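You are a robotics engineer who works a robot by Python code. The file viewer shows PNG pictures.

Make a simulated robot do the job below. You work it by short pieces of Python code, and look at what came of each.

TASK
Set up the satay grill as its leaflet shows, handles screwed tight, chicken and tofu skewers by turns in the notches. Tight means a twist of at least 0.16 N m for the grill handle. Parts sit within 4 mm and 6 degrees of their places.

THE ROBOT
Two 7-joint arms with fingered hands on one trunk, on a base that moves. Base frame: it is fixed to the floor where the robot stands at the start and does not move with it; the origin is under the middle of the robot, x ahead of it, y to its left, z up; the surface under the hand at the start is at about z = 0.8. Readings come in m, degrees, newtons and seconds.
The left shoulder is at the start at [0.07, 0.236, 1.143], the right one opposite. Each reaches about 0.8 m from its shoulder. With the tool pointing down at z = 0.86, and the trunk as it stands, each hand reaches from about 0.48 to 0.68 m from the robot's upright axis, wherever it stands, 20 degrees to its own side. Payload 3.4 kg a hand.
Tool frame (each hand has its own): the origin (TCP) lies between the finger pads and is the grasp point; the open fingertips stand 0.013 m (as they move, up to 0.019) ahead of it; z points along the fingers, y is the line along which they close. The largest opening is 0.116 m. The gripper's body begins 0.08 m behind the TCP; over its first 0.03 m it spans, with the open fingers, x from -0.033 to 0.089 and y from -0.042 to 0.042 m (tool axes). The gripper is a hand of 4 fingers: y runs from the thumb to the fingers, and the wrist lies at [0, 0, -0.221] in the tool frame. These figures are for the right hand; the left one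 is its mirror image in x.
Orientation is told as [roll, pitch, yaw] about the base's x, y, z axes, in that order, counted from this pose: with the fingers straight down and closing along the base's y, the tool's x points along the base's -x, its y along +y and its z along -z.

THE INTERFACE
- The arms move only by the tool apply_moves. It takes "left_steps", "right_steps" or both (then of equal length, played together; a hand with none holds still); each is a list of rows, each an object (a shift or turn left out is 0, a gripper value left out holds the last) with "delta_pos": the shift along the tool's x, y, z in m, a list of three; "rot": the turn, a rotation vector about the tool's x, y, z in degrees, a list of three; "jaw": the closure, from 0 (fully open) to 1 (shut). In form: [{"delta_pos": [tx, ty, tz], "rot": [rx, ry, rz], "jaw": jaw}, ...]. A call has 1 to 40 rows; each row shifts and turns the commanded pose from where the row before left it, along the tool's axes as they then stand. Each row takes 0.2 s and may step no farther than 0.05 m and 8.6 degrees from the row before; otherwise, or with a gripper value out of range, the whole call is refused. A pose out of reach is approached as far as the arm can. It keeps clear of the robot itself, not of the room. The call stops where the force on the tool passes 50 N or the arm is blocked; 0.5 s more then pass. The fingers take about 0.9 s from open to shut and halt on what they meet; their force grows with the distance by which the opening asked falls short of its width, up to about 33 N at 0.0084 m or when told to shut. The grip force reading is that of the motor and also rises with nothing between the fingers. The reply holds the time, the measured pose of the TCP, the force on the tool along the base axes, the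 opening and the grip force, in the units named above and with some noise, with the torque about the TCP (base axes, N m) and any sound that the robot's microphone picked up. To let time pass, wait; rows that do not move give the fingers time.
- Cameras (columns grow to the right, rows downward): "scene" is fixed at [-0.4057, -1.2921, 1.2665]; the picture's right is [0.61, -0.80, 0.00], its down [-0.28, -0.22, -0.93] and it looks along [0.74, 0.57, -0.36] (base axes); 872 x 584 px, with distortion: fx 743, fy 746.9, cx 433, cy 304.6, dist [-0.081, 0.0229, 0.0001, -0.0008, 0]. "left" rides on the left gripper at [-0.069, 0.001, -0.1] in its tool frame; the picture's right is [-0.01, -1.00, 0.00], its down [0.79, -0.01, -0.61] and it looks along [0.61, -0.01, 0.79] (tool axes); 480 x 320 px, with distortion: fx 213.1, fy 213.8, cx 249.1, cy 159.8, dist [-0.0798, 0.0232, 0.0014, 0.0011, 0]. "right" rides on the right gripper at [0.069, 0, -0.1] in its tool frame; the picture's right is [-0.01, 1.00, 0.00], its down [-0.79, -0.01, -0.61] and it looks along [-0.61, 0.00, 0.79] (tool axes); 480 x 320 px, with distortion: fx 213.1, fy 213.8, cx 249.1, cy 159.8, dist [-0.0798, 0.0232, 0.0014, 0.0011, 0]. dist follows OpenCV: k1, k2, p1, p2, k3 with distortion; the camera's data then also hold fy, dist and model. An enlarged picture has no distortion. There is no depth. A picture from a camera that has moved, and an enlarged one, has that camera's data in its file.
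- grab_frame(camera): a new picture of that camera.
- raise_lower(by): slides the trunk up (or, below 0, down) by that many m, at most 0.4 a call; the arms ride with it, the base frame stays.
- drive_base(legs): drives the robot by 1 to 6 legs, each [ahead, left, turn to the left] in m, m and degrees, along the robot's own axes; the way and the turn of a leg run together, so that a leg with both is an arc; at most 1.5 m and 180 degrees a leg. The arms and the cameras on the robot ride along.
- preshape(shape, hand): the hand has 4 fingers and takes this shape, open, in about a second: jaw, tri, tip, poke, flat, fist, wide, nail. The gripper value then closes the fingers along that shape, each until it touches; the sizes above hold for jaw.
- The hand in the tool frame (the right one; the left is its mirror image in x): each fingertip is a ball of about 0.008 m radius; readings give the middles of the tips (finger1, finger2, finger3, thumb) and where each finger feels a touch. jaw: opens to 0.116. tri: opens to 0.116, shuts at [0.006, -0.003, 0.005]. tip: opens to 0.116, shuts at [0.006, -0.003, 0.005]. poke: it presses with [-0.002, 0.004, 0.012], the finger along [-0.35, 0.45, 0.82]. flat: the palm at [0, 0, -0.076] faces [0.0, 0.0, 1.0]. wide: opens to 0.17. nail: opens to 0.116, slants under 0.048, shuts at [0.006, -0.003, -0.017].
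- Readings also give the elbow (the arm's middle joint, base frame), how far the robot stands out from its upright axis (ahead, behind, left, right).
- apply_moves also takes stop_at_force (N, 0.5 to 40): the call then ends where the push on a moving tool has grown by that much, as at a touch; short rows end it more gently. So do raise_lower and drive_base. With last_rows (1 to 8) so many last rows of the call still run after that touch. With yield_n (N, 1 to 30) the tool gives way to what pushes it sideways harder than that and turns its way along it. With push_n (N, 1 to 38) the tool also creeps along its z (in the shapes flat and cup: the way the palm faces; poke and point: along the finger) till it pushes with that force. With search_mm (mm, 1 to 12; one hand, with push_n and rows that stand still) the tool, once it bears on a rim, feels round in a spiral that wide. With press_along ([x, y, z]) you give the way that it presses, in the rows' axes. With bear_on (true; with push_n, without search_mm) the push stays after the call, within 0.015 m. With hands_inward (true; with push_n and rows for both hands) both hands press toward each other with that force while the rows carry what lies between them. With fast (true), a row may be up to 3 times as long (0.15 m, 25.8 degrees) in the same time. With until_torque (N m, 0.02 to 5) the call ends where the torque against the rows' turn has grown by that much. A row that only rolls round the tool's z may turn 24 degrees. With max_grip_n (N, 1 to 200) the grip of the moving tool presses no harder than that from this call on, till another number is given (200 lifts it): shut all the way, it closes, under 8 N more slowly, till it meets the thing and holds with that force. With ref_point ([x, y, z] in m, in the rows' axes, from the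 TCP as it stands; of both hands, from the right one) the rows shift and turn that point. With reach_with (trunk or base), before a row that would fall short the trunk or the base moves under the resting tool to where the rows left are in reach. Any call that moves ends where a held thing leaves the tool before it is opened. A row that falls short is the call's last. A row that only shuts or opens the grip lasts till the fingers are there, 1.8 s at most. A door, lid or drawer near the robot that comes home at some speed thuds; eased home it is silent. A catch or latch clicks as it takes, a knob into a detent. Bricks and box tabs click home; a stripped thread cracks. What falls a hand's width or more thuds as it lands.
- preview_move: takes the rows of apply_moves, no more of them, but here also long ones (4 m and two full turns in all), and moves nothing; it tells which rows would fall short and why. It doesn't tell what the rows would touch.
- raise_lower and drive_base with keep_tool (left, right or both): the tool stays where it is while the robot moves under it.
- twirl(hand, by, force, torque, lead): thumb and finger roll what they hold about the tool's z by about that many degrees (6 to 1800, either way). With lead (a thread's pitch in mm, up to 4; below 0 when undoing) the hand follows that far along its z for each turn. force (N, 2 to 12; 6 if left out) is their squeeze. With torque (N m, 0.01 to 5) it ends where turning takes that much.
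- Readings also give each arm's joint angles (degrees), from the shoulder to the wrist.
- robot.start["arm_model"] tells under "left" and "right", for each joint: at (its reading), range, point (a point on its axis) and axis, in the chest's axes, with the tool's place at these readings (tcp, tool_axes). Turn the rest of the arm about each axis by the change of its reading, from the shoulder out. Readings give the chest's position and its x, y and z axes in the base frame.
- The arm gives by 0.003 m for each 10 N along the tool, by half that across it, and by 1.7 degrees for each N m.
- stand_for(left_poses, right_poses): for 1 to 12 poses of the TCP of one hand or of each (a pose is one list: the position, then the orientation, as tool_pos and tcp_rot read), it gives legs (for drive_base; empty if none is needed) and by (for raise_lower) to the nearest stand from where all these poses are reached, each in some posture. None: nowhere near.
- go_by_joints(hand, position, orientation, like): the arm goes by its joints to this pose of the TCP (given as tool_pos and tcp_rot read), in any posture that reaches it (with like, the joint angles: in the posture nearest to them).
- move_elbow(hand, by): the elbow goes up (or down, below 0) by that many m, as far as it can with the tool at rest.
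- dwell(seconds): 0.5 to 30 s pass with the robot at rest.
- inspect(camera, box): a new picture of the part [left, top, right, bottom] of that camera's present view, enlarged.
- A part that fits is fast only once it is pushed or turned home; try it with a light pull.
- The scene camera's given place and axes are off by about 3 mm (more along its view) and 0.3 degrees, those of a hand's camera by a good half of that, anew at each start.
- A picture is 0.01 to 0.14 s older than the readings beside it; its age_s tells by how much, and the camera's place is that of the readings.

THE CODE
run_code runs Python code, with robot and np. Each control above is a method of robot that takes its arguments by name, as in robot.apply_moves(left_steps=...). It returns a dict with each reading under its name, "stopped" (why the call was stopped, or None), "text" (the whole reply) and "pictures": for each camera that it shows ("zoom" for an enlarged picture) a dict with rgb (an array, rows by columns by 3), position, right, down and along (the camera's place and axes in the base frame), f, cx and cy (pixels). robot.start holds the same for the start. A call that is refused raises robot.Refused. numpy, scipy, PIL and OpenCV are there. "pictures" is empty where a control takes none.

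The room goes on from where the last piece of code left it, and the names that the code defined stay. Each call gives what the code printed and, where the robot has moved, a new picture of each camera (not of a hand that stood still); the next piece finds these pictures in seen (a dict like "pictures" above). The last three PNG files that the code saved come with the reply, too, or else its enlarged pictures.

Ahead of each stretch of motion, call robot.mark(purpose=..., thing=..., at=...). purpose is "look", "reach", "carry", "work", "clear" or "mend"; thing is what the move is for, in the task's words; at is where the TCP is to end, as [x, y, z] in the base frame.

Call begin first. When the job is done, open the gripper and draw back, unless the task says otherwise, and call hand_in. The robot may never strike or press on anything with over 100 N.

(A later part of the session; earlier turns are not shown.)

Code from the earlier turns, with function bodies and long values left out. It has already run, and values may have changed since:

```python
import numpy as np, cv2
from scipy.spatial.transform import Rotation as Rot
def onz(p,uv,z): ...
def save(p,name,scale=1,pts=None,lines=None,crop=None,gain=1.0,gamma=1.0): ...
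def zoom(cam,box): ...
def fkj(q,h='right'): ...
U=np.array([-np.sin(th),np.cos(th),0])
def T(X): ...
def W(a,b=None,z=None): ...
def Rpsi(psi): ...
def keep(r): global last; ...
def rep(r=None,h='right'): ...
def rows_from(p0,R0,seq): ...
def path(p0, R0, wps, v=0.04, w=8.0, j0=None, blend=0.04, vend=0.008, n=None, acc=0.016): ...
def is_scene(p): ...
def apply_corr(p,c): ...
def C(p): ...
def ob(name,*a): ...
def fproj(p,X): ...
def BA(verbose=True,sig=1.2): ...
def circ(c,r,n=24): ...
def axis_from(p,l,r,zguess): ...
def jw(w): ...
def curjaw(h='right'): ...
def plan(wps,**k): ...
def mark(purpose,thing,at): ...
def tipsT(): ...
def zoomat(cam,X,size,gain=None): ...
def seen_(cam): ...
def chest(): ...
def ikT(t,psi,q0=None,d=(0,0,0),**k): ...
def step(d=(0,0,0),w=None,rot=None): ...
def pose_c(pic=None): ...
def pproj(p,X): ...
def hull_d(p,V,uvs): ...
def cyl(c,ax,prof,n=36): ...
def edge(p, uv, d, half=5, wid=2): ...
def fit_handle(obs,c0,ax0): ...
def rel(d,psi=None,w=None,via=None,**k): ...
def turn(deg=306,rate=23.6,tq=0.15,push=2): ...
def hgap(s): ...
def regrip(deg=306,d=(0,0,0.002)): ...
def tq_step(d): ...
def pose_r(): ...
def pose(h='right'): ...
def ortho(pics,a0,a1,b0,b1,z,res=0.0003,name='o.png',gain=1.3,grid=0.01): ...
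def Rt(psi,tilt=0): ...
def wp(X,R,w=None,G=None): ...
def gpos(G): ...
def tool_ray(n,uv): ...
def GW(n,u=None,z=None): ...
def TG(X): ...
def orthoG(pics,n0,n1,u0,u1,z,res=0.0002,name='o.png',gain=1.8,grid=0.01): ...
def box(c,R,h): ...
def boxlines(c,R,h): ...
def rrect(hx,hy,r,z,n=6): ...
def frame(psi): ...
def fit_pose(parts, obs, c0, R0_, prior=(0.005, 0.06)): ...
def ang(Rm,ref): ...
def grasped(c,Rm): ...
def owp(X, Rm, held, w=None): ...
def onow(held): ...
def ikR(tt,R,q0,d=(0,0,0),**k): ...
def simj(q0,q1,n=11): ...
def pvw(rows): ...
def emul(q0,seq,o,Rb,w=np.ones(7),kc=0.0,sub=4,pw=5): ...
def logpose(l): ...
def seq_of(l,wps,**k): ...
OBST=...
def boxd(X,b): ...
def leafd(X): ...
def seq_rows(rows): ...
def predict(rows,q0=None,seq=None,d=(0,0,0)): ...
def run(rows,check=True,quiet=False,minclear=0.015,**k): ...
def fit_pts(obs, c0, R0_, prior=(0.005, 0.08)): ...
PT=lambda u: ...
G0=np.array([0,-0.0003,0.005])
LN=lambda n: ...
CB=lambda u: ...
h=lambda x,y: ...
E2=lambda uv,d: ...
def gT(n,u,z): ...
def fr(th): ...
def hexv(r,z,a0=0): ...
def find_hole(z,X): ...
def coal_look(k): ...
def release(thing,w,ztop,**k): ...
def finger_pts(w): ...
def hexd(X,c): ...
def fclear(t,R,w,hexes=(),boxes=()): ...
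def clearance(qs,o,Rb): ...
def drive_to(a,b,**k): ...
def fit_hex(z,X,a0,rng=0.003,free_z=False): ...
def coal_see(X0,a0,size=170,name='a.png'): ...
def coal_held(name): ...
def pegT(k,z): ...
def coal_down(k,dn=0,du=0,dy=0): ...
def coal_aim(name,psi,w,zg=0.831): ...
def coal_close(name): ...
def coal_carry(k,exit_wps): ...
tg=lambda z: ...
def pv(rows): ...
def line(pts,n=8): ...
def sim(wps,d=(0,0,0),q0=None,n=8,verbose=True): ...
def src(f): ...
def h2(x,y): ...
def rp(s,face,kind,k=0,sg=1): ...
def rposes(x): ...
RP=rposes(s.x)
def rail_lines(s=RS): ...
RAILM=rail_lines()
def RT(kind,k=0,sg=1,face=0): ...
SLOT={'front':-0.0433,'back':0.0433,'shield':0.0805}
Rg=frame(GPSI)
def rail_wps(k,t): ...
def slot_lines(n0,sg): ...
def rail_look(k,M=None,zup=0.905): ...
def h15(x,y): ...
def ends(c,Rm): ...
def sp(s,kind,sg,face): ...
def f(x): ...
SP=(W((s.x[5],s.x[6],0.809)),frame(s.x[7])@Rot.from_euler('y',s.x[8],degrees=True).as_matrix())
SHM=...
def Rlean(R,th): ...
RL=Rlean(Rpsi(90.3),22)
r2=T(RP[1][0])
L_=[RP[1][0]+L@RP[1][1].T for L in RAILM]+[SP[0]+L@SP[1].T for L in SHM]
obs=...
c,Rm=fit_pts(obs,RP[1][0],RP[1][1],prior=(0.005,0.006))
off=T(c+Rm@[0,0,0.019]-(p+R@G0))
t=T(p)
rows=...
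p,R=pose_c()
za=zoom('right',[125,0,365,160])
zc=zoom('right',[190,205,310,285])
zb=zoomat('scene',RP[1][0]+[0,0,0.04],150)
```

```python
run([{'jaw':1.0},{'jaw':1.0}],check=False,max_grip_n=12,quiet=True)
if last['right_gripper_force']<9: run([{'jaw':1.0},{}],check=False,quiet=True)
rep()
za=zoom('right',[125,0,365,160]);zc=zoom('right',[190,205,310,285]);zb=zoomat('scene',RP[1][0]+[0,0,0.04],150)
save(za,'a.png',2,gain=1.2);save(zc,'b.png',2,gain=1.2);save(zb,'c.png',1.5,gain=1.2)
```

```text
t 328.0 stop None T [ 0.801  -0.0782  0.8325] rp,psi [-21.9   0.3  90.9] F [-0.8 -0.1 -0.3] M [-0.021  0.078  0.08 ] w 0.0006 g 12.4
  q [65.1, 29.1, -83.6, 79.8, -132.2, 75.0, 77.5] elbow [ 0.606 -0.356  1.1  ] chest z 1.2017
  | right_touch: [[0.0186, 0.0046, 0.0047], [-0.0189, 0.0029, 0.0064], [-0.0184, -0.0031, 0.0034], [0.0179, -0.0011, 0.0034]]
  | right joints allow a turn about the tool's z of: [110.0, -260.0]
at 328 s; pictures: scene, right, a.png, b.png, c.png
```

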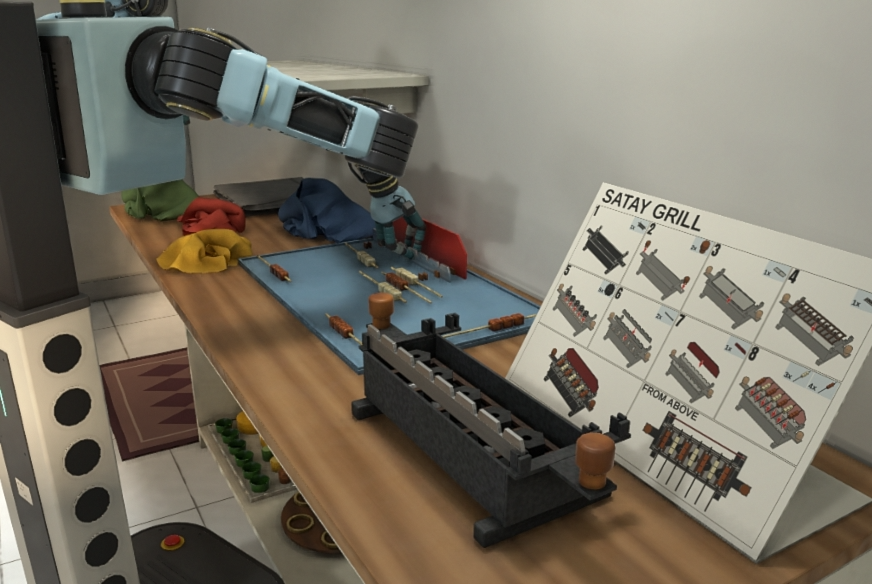

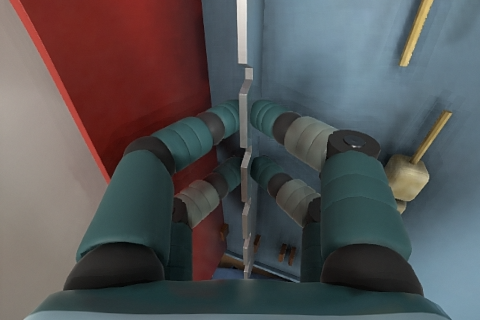

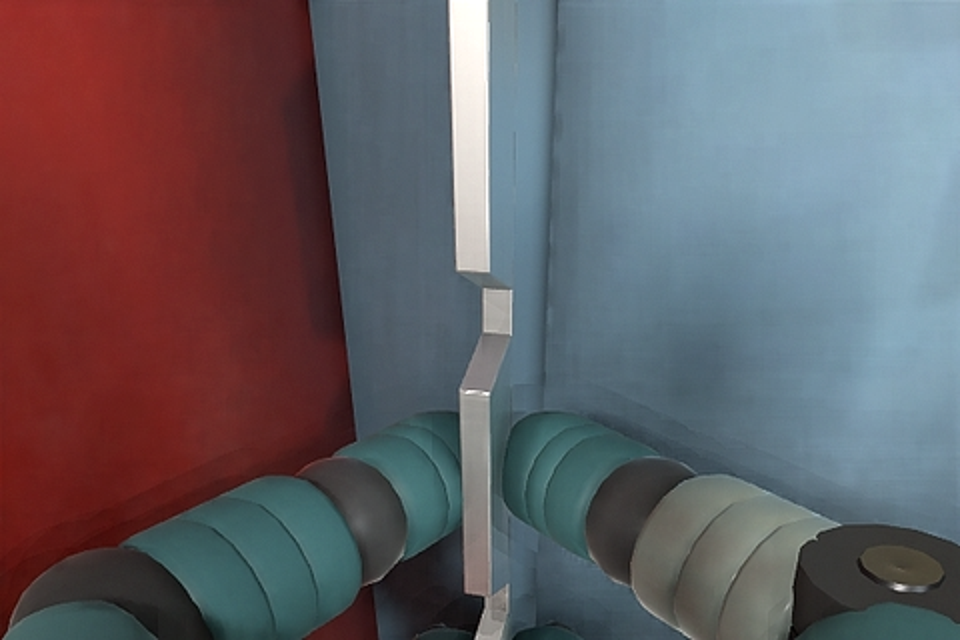

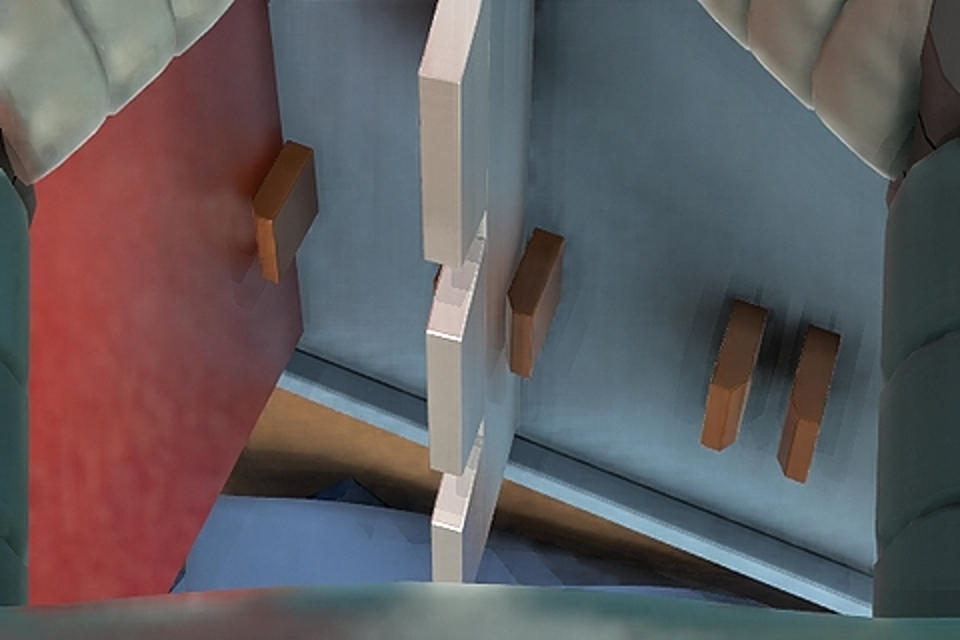

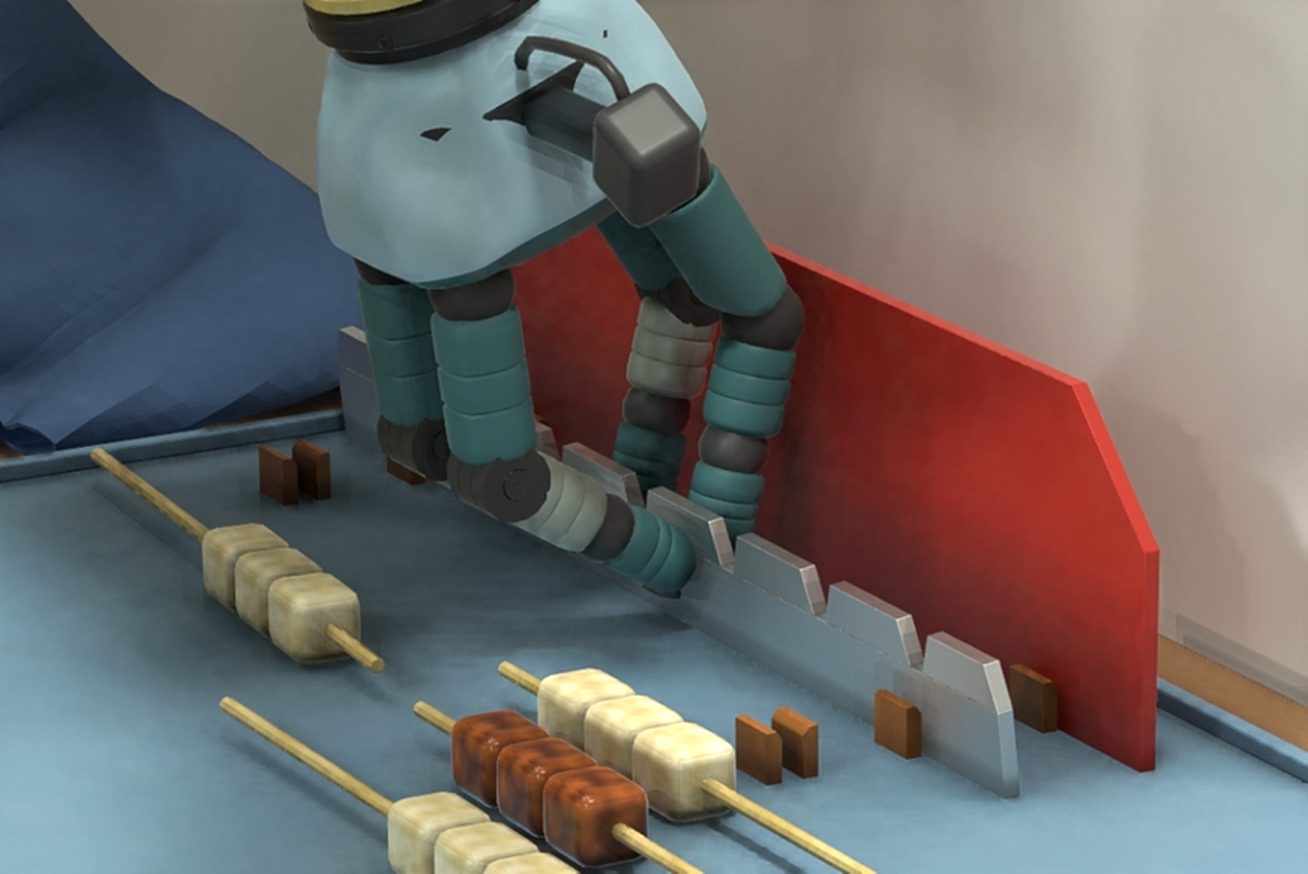

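```python
mark('carry','rail',gT(SLOT['back'],0,0.911))
p,R=pose();t=T(p)
rows=plan([(t+[0.0,0,0.017],R,None),(t+[-0.012,-0.003,0.045],R,None)],v=0.015,acc=0.008,vend=0.008,blend=0.003)
run(rows,check=False,stop_at_force=10)
za=zoom('right',[125,0,365,160]);zc=zoom('right',[190,205,310,285]);zb=zoomat('scene',RP[1][0]+[0,0,0.05],150)
save(za,'a.png',2,gain=1.2);save(zc,'b.png',2,gain=1.2);save(zb,'c.png',1.5,gain=1.2)
```

```text
t 330.7 stop None T [ 0.7894 -0.0807  0.879 ] rp,psi [-22.    0.3  90.8] F [-0.1 -0.6 -2.1] M [-0.011 -0.026 -0.02 ] w 0.0006 g 12.3
  q [68.2, 32.3, -81.5, 87.8, -129.9, 81.5, 78.9] elbow [ 0.611 -0.37   1.115] chest z 1.2017
  | right_touch: [[0.019, 0.0031, 0.0035], [-0.0178, 0.003, 0.0057], [-0.0188, -0.0014, 0.0044], [0.0177, -0.0002, 0.004]]
  | right joints allow a turn about the tool's z of: [110.0, -260.0]
at 331 s; pictures: scene, right, a.png, b.png, c.png
```

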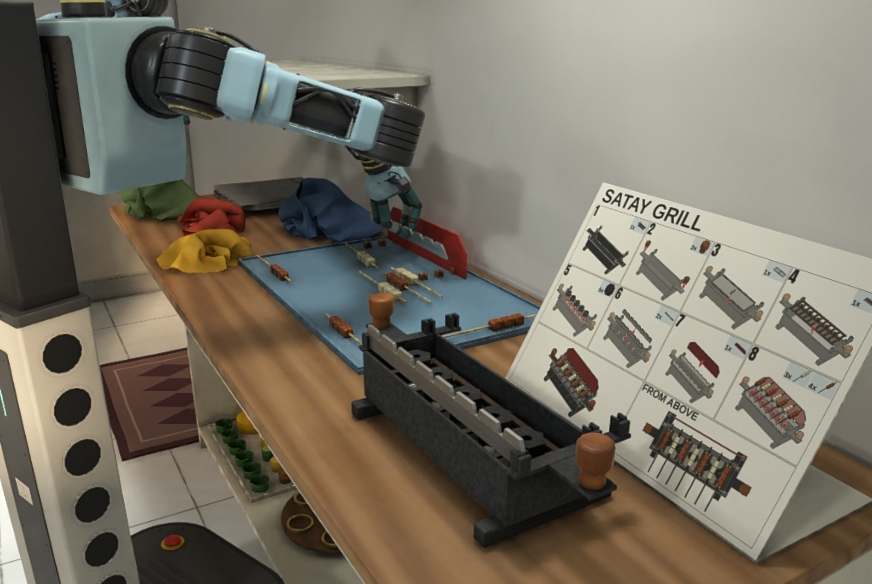

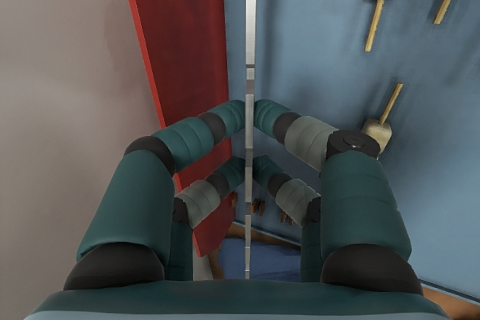

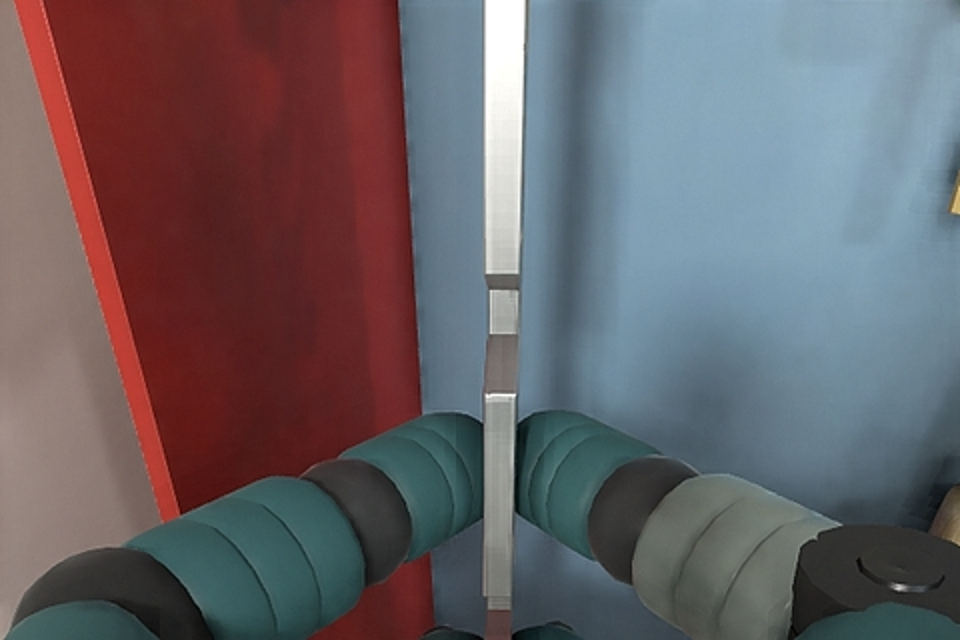

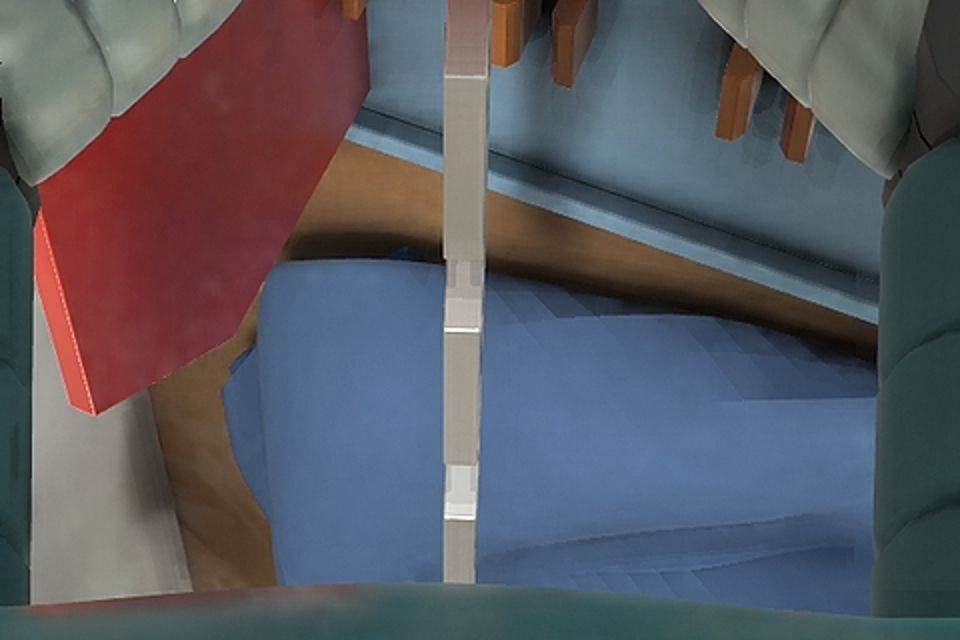

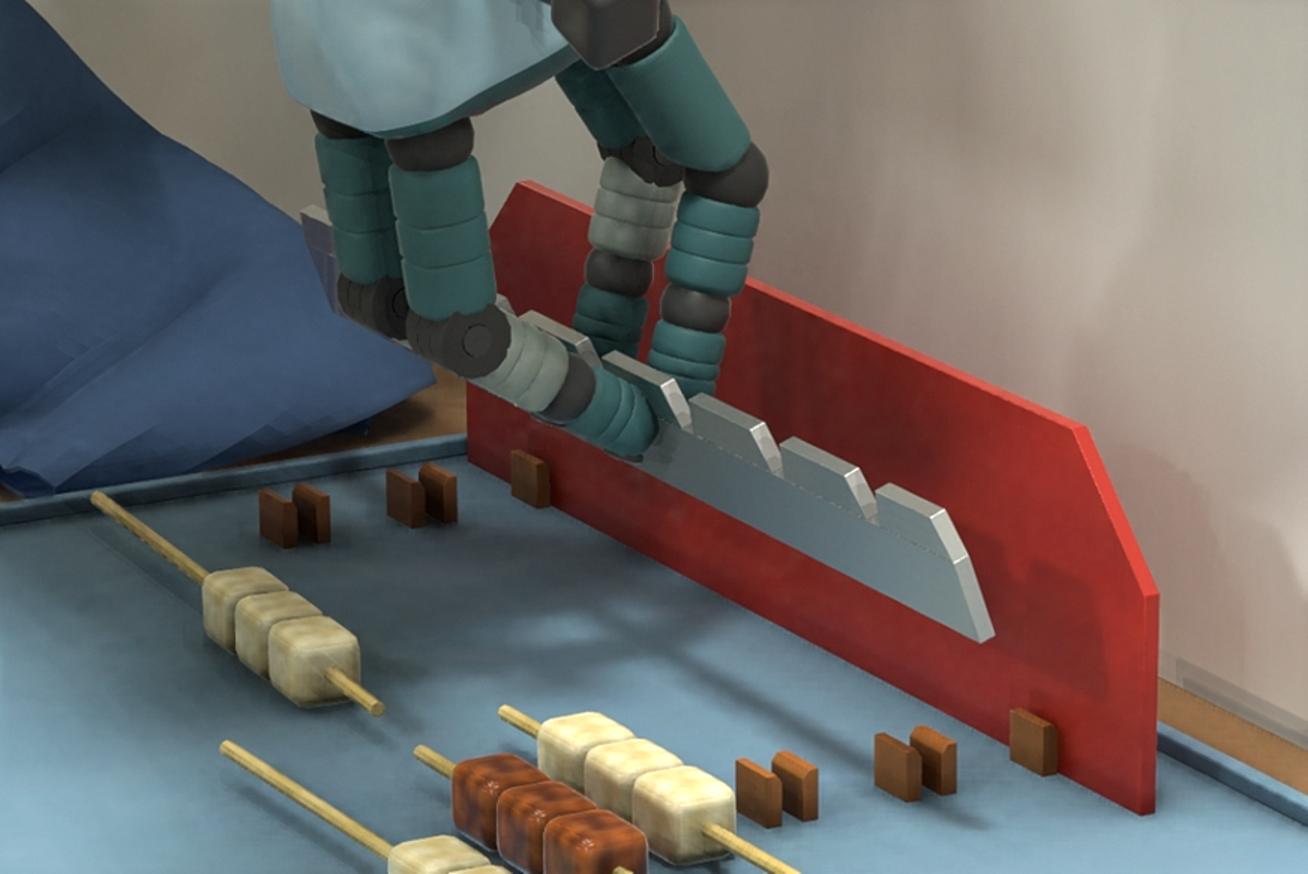

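```python
p,R=pose_c()
obs=[(za,RT('nt',-1,-1),h2(502,274)),(za,RT('nt',-1,1),h2(500,395)),(za,RT('nt',0,-1),h2(498,596)),(za,RT('nb',-1,-1),h2(504,290)),(za,RT('nb',-1,1),h2(503,334)),
(zc,RT('nt',1,1),h2(465,76)),(zc,RT('nt',2,-1),h2(463,259)),(zc,RT('nt',2,1),h2(462,329)),(zc,RT('nt',3,-1),h2(459,464)),(zc,RT('nt',3,1),h2(459,517))]
Rh0=np.array([[0,-1,0],[-1,0,0],[0,0,-1.]])
c,Rm=fit_pts(obs,p+R@[0,-0.0007,0.025],R@Rh0,prior=(0.003,0.03))
held=grasped(c,Rm);print(held)
obs2=[(zb,RT('bot',0,-1,-1),h15(982,643)),(zb,RT('bot',0,-1,1),h15(995,634)),(zb,RT('sh',0,-1,-1),h15(953,561)),(zb,RT('te',0,-1,-1),h15(932,518)),(zb,RT('nt',-3,-1,-1),h15(878,490)),(zb,RT('nt',-2,-1,-1),h15(781,445)),(zb,RT('nt',-1,-1,-1),h15(690,401)),(zb,RT('te',0,1,-1),h15(303,211))]
c_,Rm_=fit_pts(obs2,c,Rm,prior=(0.002,0.03));print(grasped(c_,Rm_))
t=T(pose()[0])
rows=plan([((t[0]-0.025,t[1]-0.05,0.905),Rlean(Rpsi(90.6),17)),((0.675,-0.38,0.965),Rlean(Rpsi(90.6),4)),owp(gT(0.07,0.10,0.937),Rg,held),owp(gT(SLOT['back'],0.002,0.924),Rg,held),owp(gT(SLOT['back'],0,0.912),Rg,held)],blend=0.015)
run(rows,max_grip_n=20)
ends(*onow(held))
za,zb,zc=rail_look('back')
```

```text
res [ 0.2  0.   0.4  0.3 -0.  -0.2 -0.4 -0.1 -0.2 -0.1  0.1  0.1 -0.2 -0.7 -0.2  0.5  0.4 -0.3 -0.   0.3] sd [0.54 0.3  0.46] [0.45 1.04 0.1 ]
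(array([-0.0006,  0.0003,  0.0226]), array([[ 0.0209, -0.9998, -0.0053],
       [-0.9996, -0.0208, -0.0207],
       [ 0.0206,  0.0057, -0.9998]]))
res [-0.   0.1  0.8  0.6  1.1  1.1 -0.6 -0.7 -1.2  0.1 -0.1 -0.8  0.  -0.9  0.1  0.3] sd [1.53 1.28 0.59] [0.26 0.63 0.1 ]
(array([-0.0008,  0.0014,  0.0248]), array([[ 0.0218, -0.9997, -0.0079],
       [-0.9991, -0.0215, -0.0366],
       [ 0.0365,  0.0087, -0.9993]]))
pred q [72, 131, -96, 91, -77, 70, -22] elbow [ 0.298 -0.609  1.25 ] err 0.0 clear {'shelf': (0.087, 'wrist'), 'shield0': (0.091, 'palm'), 'table': (0.103, 'palm')}
t 336.0 stop None T [ 0.563  -0.7321  0.9298] rp,psi [-1.2 -0.6 91.5] F [-0.3  1.  -0.3] M [0.   0.   0.03] w 0.0006 g 19.8
  q [72.7, 131.3, -96.6, 92.0, -77.6, 69.5, -21.3] elbow [ 0.297 -0.611  1.248] chest z 1.2052
  | right_touch: [[0.019, 0.0036, 0.0047], [-0.0184, 0.0027, 0.0055], [-0.0189, -0.0011, 0.0042], [0.0178, -0.0007, 0.0035]]
  | right joints allow a turn about the tool's z of: [200.0, -150.0]
centre [ 41.    0.6 908. ] rot [ 0.34  0.02 -0.33] L [ 41.9 160.6 908.9] R [  40.  -159.4  907.1]
at 336 s; pictures: scene, right, a.png, b.png, c.png
```

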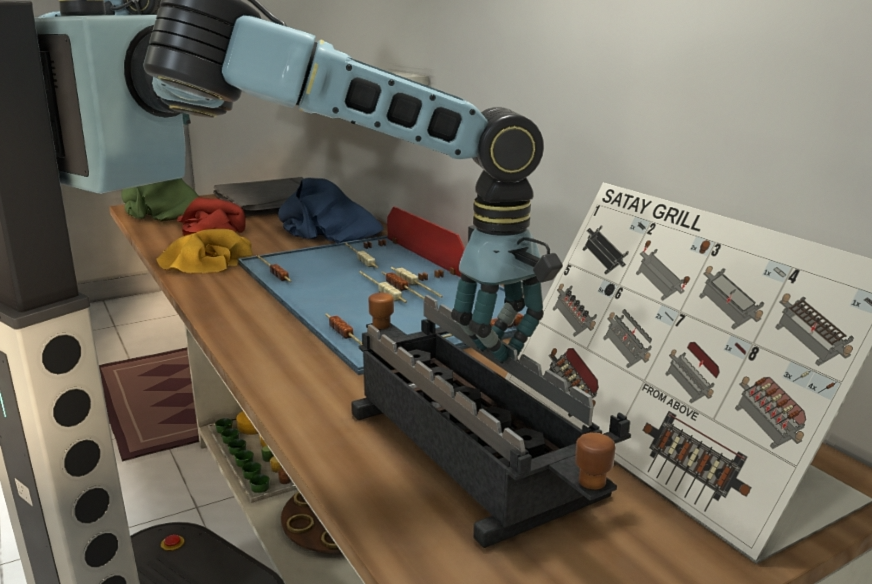

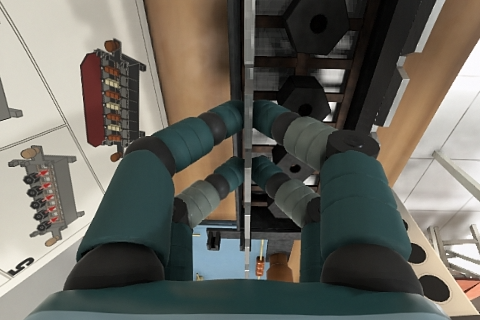

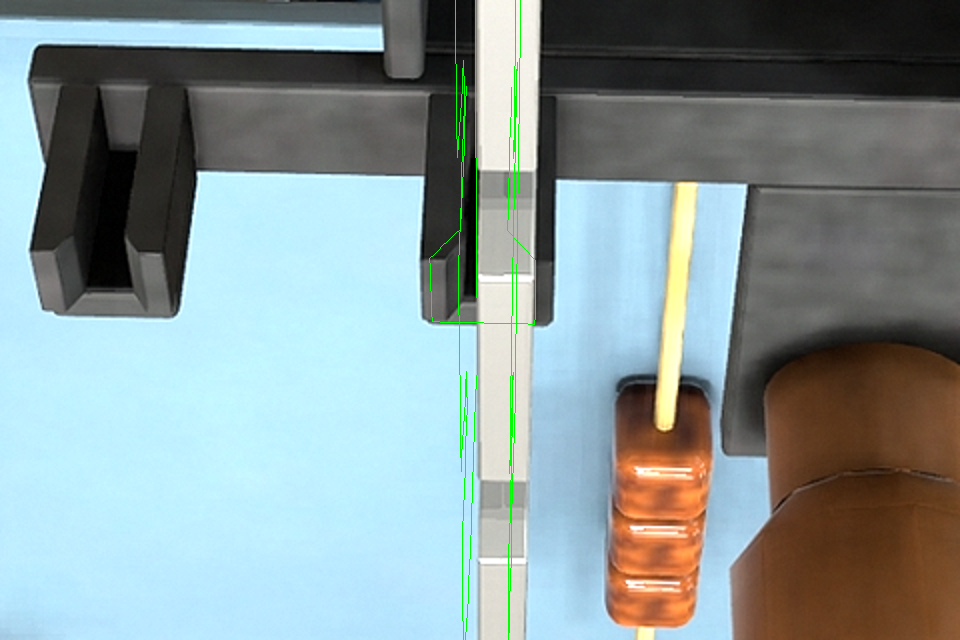

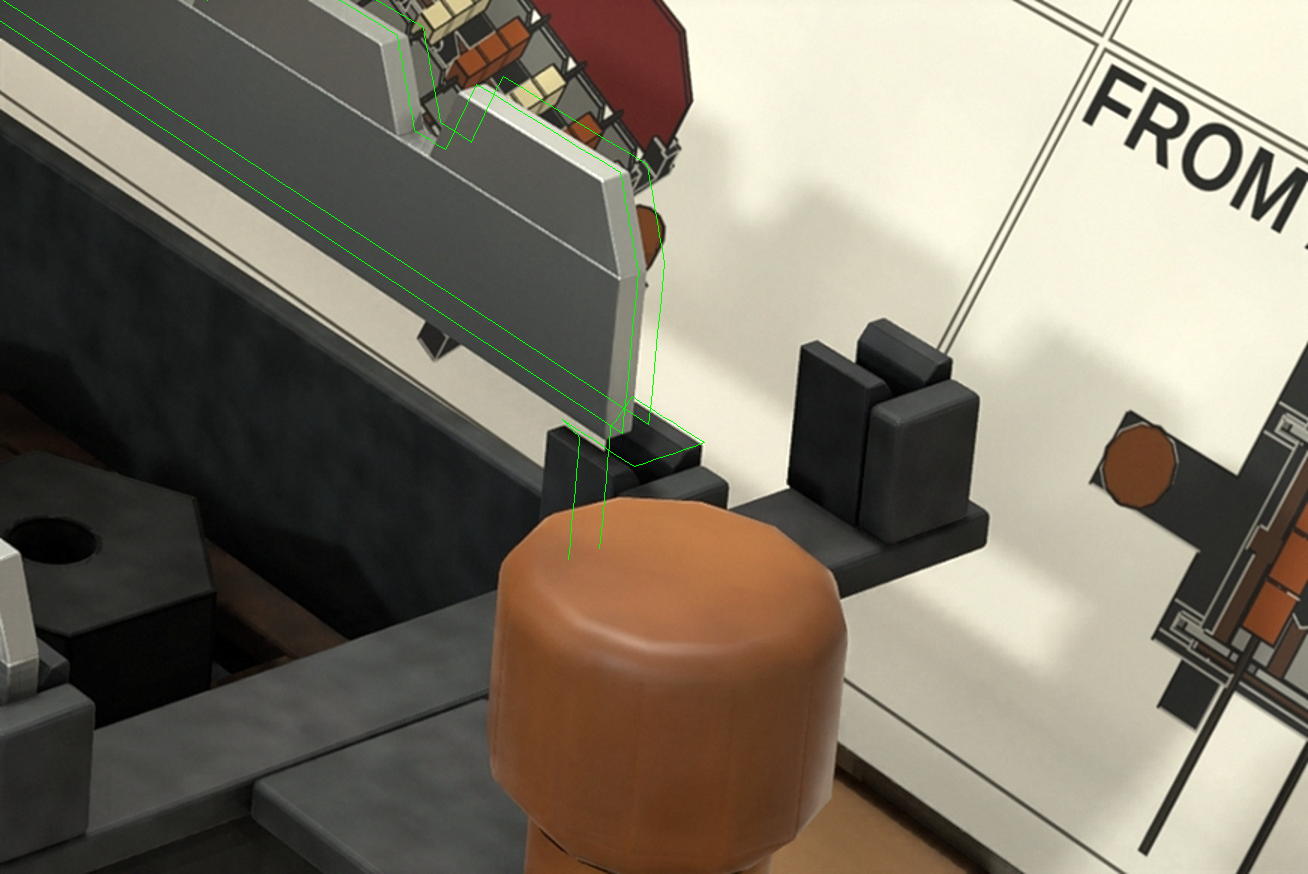

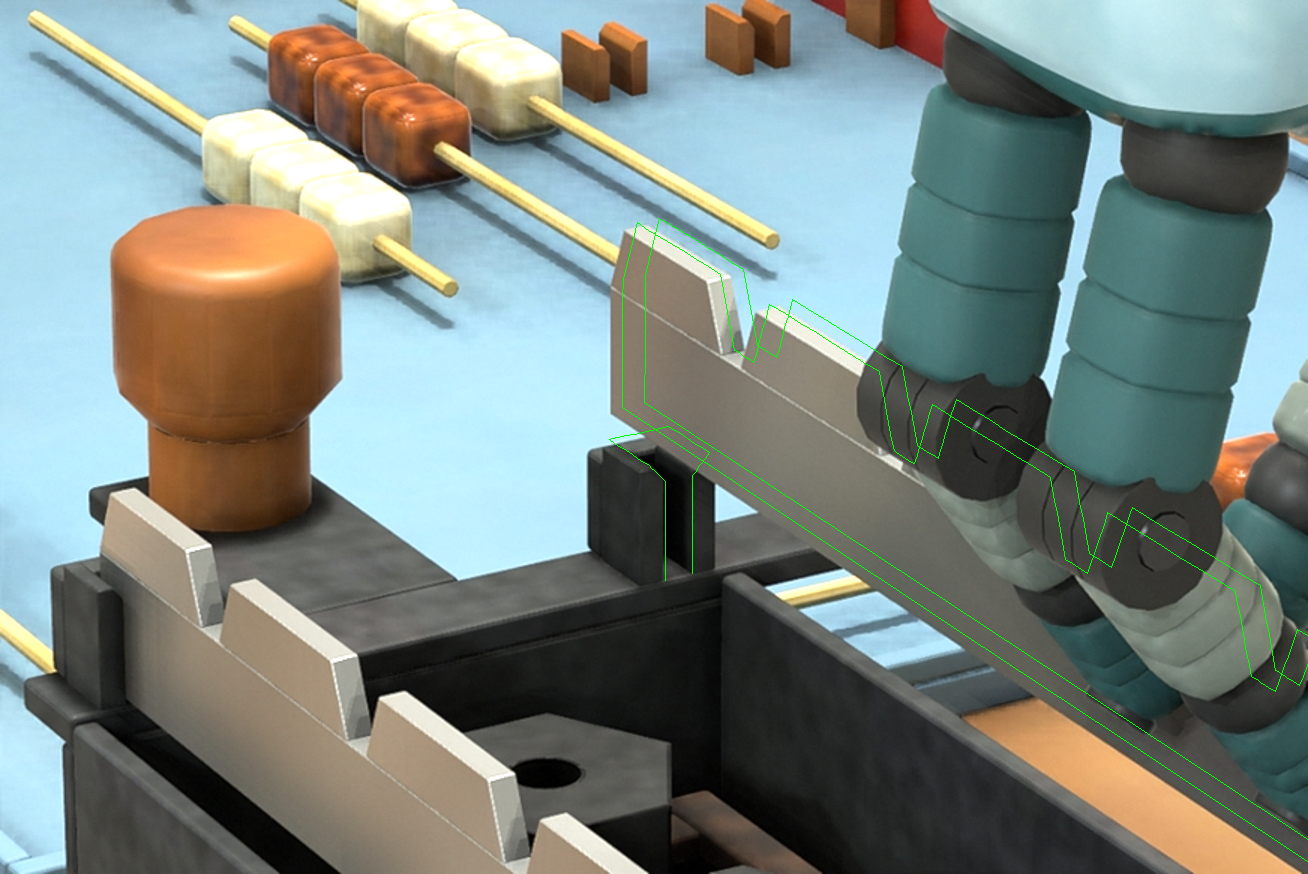

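```python
obs=[(zb,RT('bot',0,-1,-1),h15(607,438)),(zb,RT('bot',0,-1,1),h15(631,431)),(zb,RT('sh',0,-1,-1),h15(620,278)),(zb,RT('sh',0,-1,1),h15(646,270)),(zb,RT('te',0,-1,-1),h15(603,181)),(zb,RT('te',0,-1,1),h15(629,172)),(zb,RT('nt',-3,-1,-1),h15(459,93)),(zb,RT('nt',-3,1,-1),h15(381,42)),(zb,RT('nb',-3,1,-1),h15(397,135)),
(zc,RT('bot',0,1,-1),h15(611,413)),(zc,RT('sh',0,1,-1),h15(611,290)),(zc,RT('te',0,1,-1),h15(624,231)),(zc,RT('nt',3,1,-1),h15(708,282)),(zc,RT('nt',3,1,1),h15(731,277)),(zc,RT('nb',3,1,-1),h15(721,353))]
c0,R0=onow(held);ends(c0,R0)
c1,R1=fit_pts(obs,c0,R0,prior=(0.001,0.01));ends(c1,R1)
print('hand cam bracket',[(TG(onz(za,h2(*uv),0.904))*1000).round(1) for uv in [(420,260),(554,260)]])
print('hand cam rail top',[(TG(onz(za,h2(*uv),c1[2]+0.03))*1000).round(1) for uv in [(506,170),(506,276),(503,482),(502,561)]])
```

```text
centre [ 41.    0.6 908. ] rot [ 0.34  0.02 -0.33] L [ 41.9 160.6 908.9] R [  40.  -159.4  907.1]
res [-1.   1.2  0.4 -0.1  0.2  0.2  0.5 -0.2 -0.3 -0.8 -0.  -0.4  0.1 -1.2 -0.6  0.2  0.6  1.5  0.   1.1 -0.2 -2.1  0.4 -0.5 -0.3 -0.3 -0.5 -0.2  0.7
  3. ] sd [0.94 0.57 0.51] [0.12 0.27 0.07]
centre [ 39.9   2.1 906.7] rot [ 0.31 -0.24 -0.32] L [ 40.8 162.1 907.6] R [  39.  -157.9  905.9]
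hand cam bracket [array([ 49.2, 150.3, 904. ]), array([ 36.6, 149.8, 904. ])]
hand cam rail top [array([ 40.1,  81.6, 936.7]), array([ 40.1,  94.9, 936.7]), array([ 40.4, 124.9, 936.7]), array([ 40.5, 138.2, 936.7])]
at 336 s; pictures: none, as the robot has not moved
```

```python
p,R=pose();held=(R.T@(c1-p),R.T@R1)
Rtar=Rg@Rot.from_euler('y',-0.24,degrees=True).as_matrix()
rows=plan([owp(gT(SLOT['back']-0.0003,0.0003,0.9065),Rtar,held)],v=0.003,acc=0.002,vend=0.001)
run(rows,check=False,quiet=True,stop_at_force=3);print(len(rows))
ends(*onow(held))
za,zb,zc=rail_look('back')
```

```text
3
centre [ 43.4   0.8 906.7] rot [-0.09 -0.19  0.23] L [ 42.8 160.8 906.5] R [  44.1 -159.2  907. ]
at 337 s; pictures: scene, right, a.png, b.png, c.png
```

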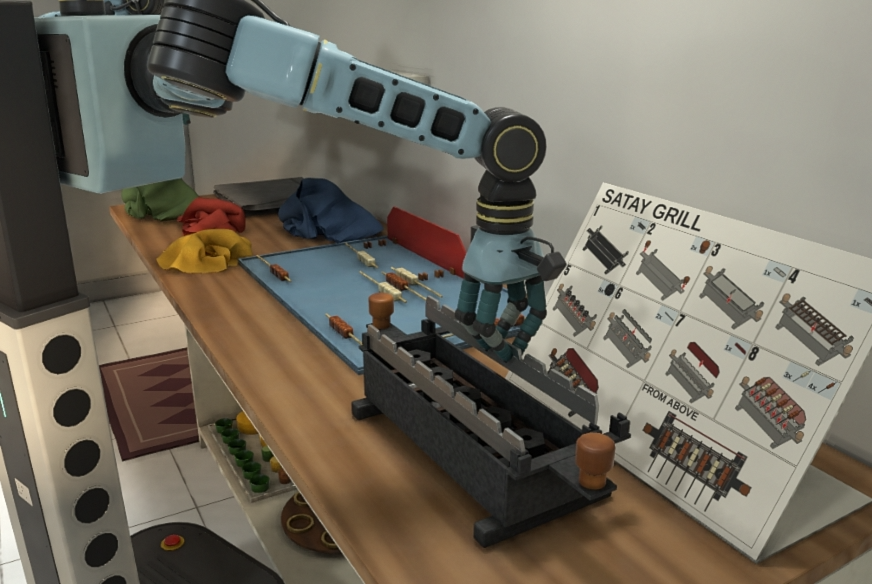

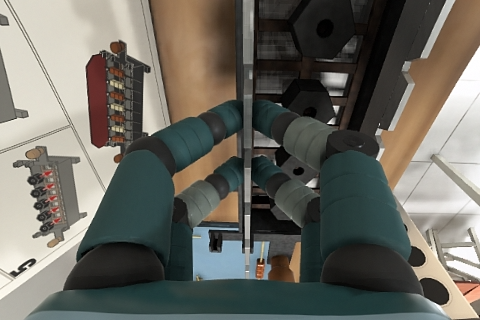

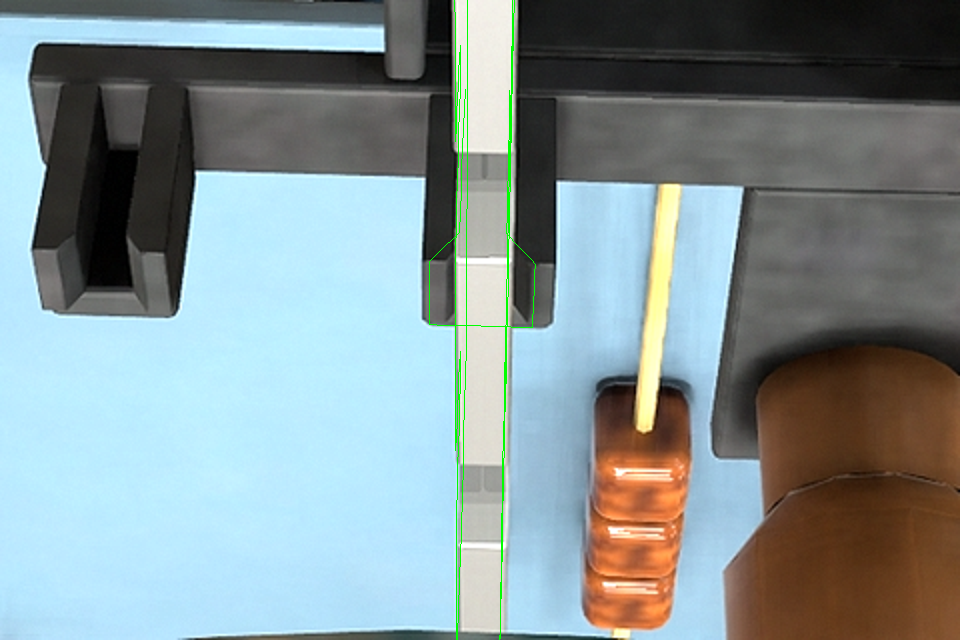

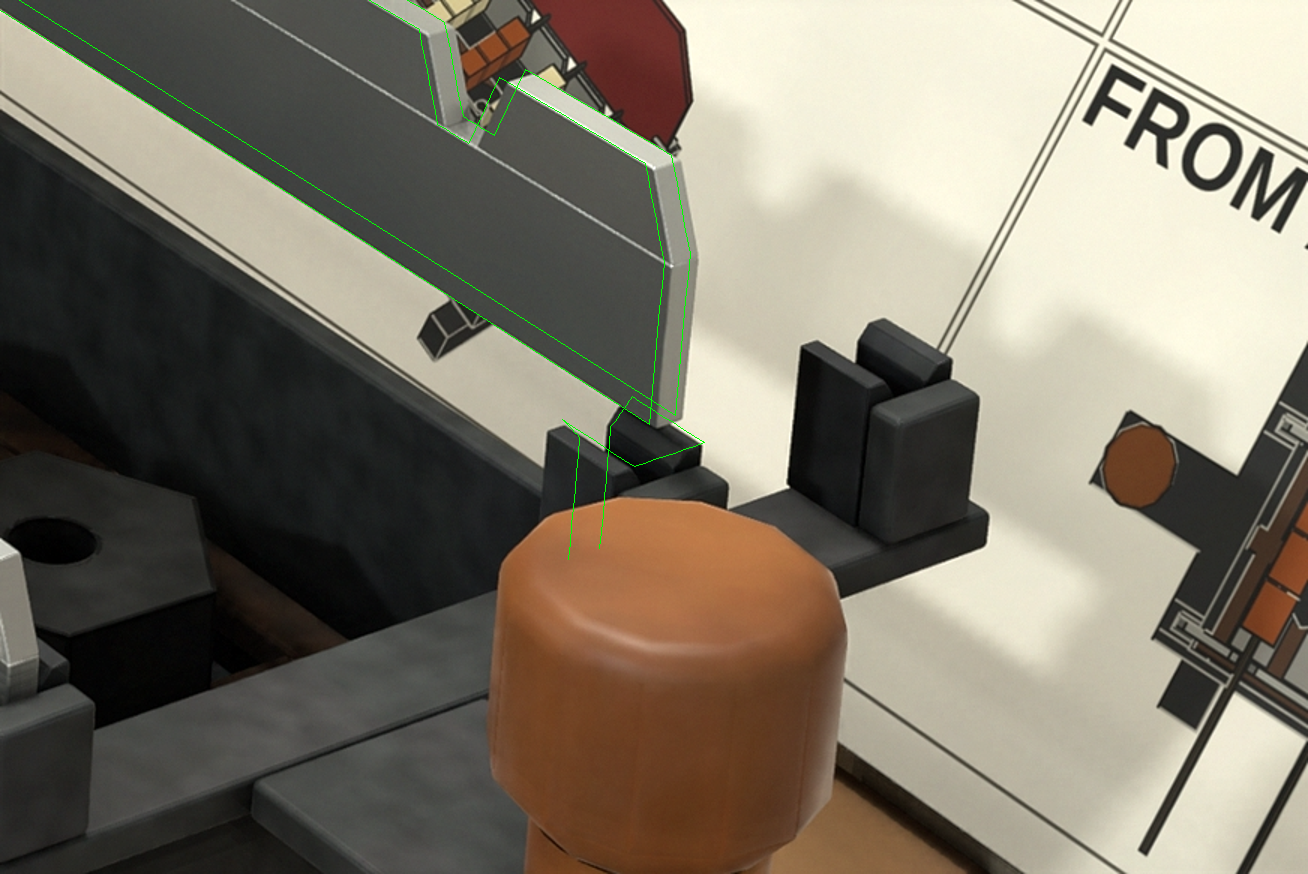

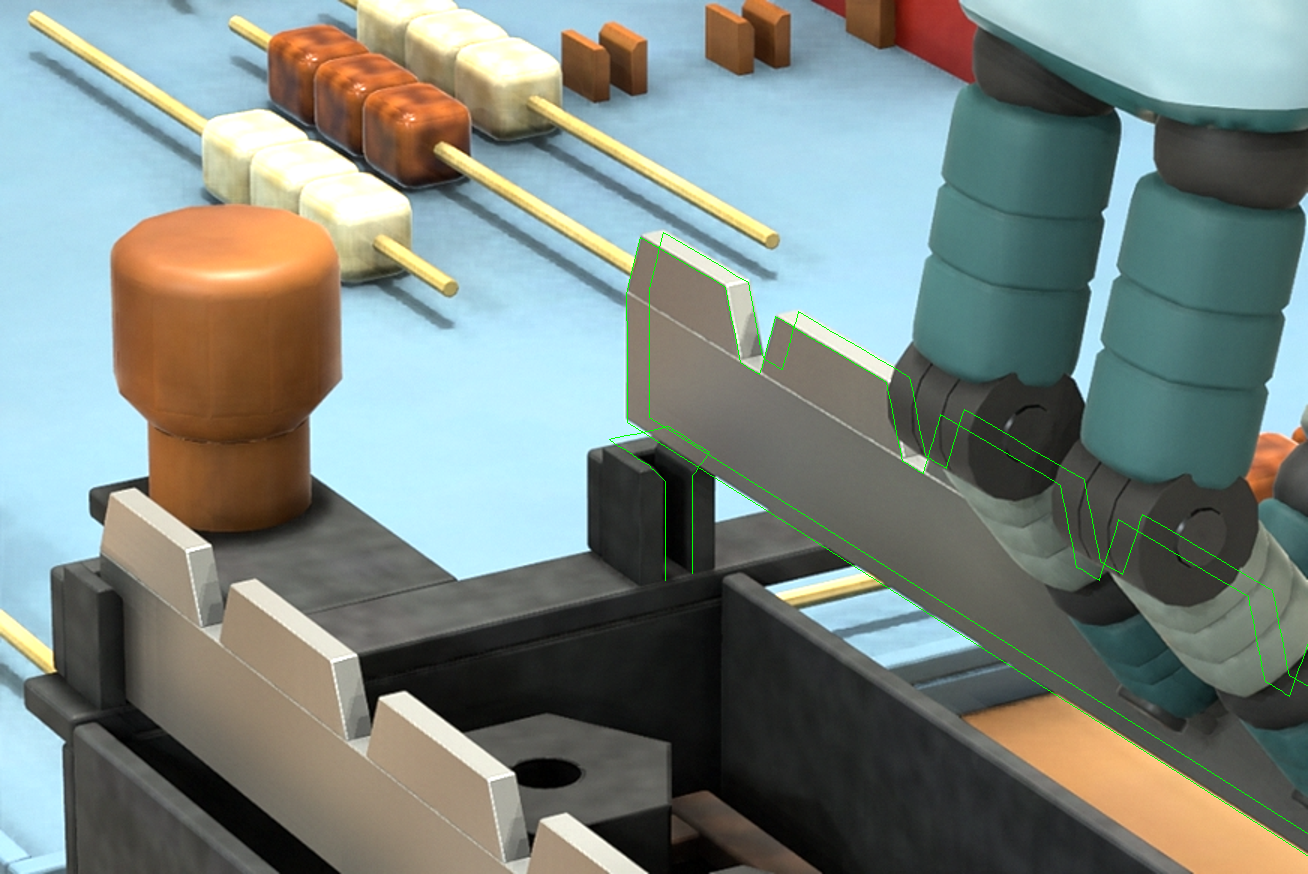

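```python
p,R=pose();t=T(p);Rn=Rot.from_euler('z',-0.25,degrees=True).as_matrix()@R
rows=plan([(t+[-0.0007,0,-0.002],Rn,None),(t+[-0.0007,0,-0.0235],Rn,None)],v=0.004,acc=0.0015,vend=0.002,blend=0.0005)
print([np.round(r_['delta_pos'],4).tolist() for r_ in rows])
run(rows,check=False,stop_at_force=3,quiet=True);print(len(rows))
ends(*onow(held))
za,zb,zc=rail_look('back')
```

```text
[[-0.0, 0.0004, 0.0009], [-0.0, 0.0004, 0.0024], [0.0, 0.0001, 0.0038], [0.0, 0.0001, 0.0038], [0.0, 0.0001, 0.0038], [0.0, 0.0001, 0.0038], [0.0, 0.0001, 0.0029], [0.0, 0.0, 0.0019]]
t 338.4 stop stopped in row 4 (right hand): the force on the tool changed by as much as was asked; the commanded pose now lies on the row's line, as far along as the tool got T [ 0.5663 -0.7329  0.9268] rp,psi [-1.1 -0.2 91.9] F [ 0.1 -0.5 -1. ] M [-0.063 -0.004 -0.01 ] w 0.0006 g 19.9
  q [72.3, 130.4, -97.0, 91.5, -77.8, 68.5, -21.4] elbow [ 0.302 -0.614  1.25 ] chest z 1.2052
  | right_touch: [[0.019, 0.0028, 0.003], [-0.0173, 0.0013, 0.0037], [-0.0193, -0.0019, 0.0034], [0.0172, -0.0009, 0.004]]
  | right joints allow a turn about the tool's z of: [200.0, -150.0]
  | stopped in row 4 (right hand): the force on the tool changed by as much as was asked; the commanded pose now lies on the row's line, as far along as the tool got
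8
centre [ 43.7   1.  903.6] rot [-0.11 -0.19  0.14] L [ 43.3 161.  903.3] R [  44.1 -159.   903.9]
at 338 s; pictures: scene, right, a.png, b.png, c.png
```

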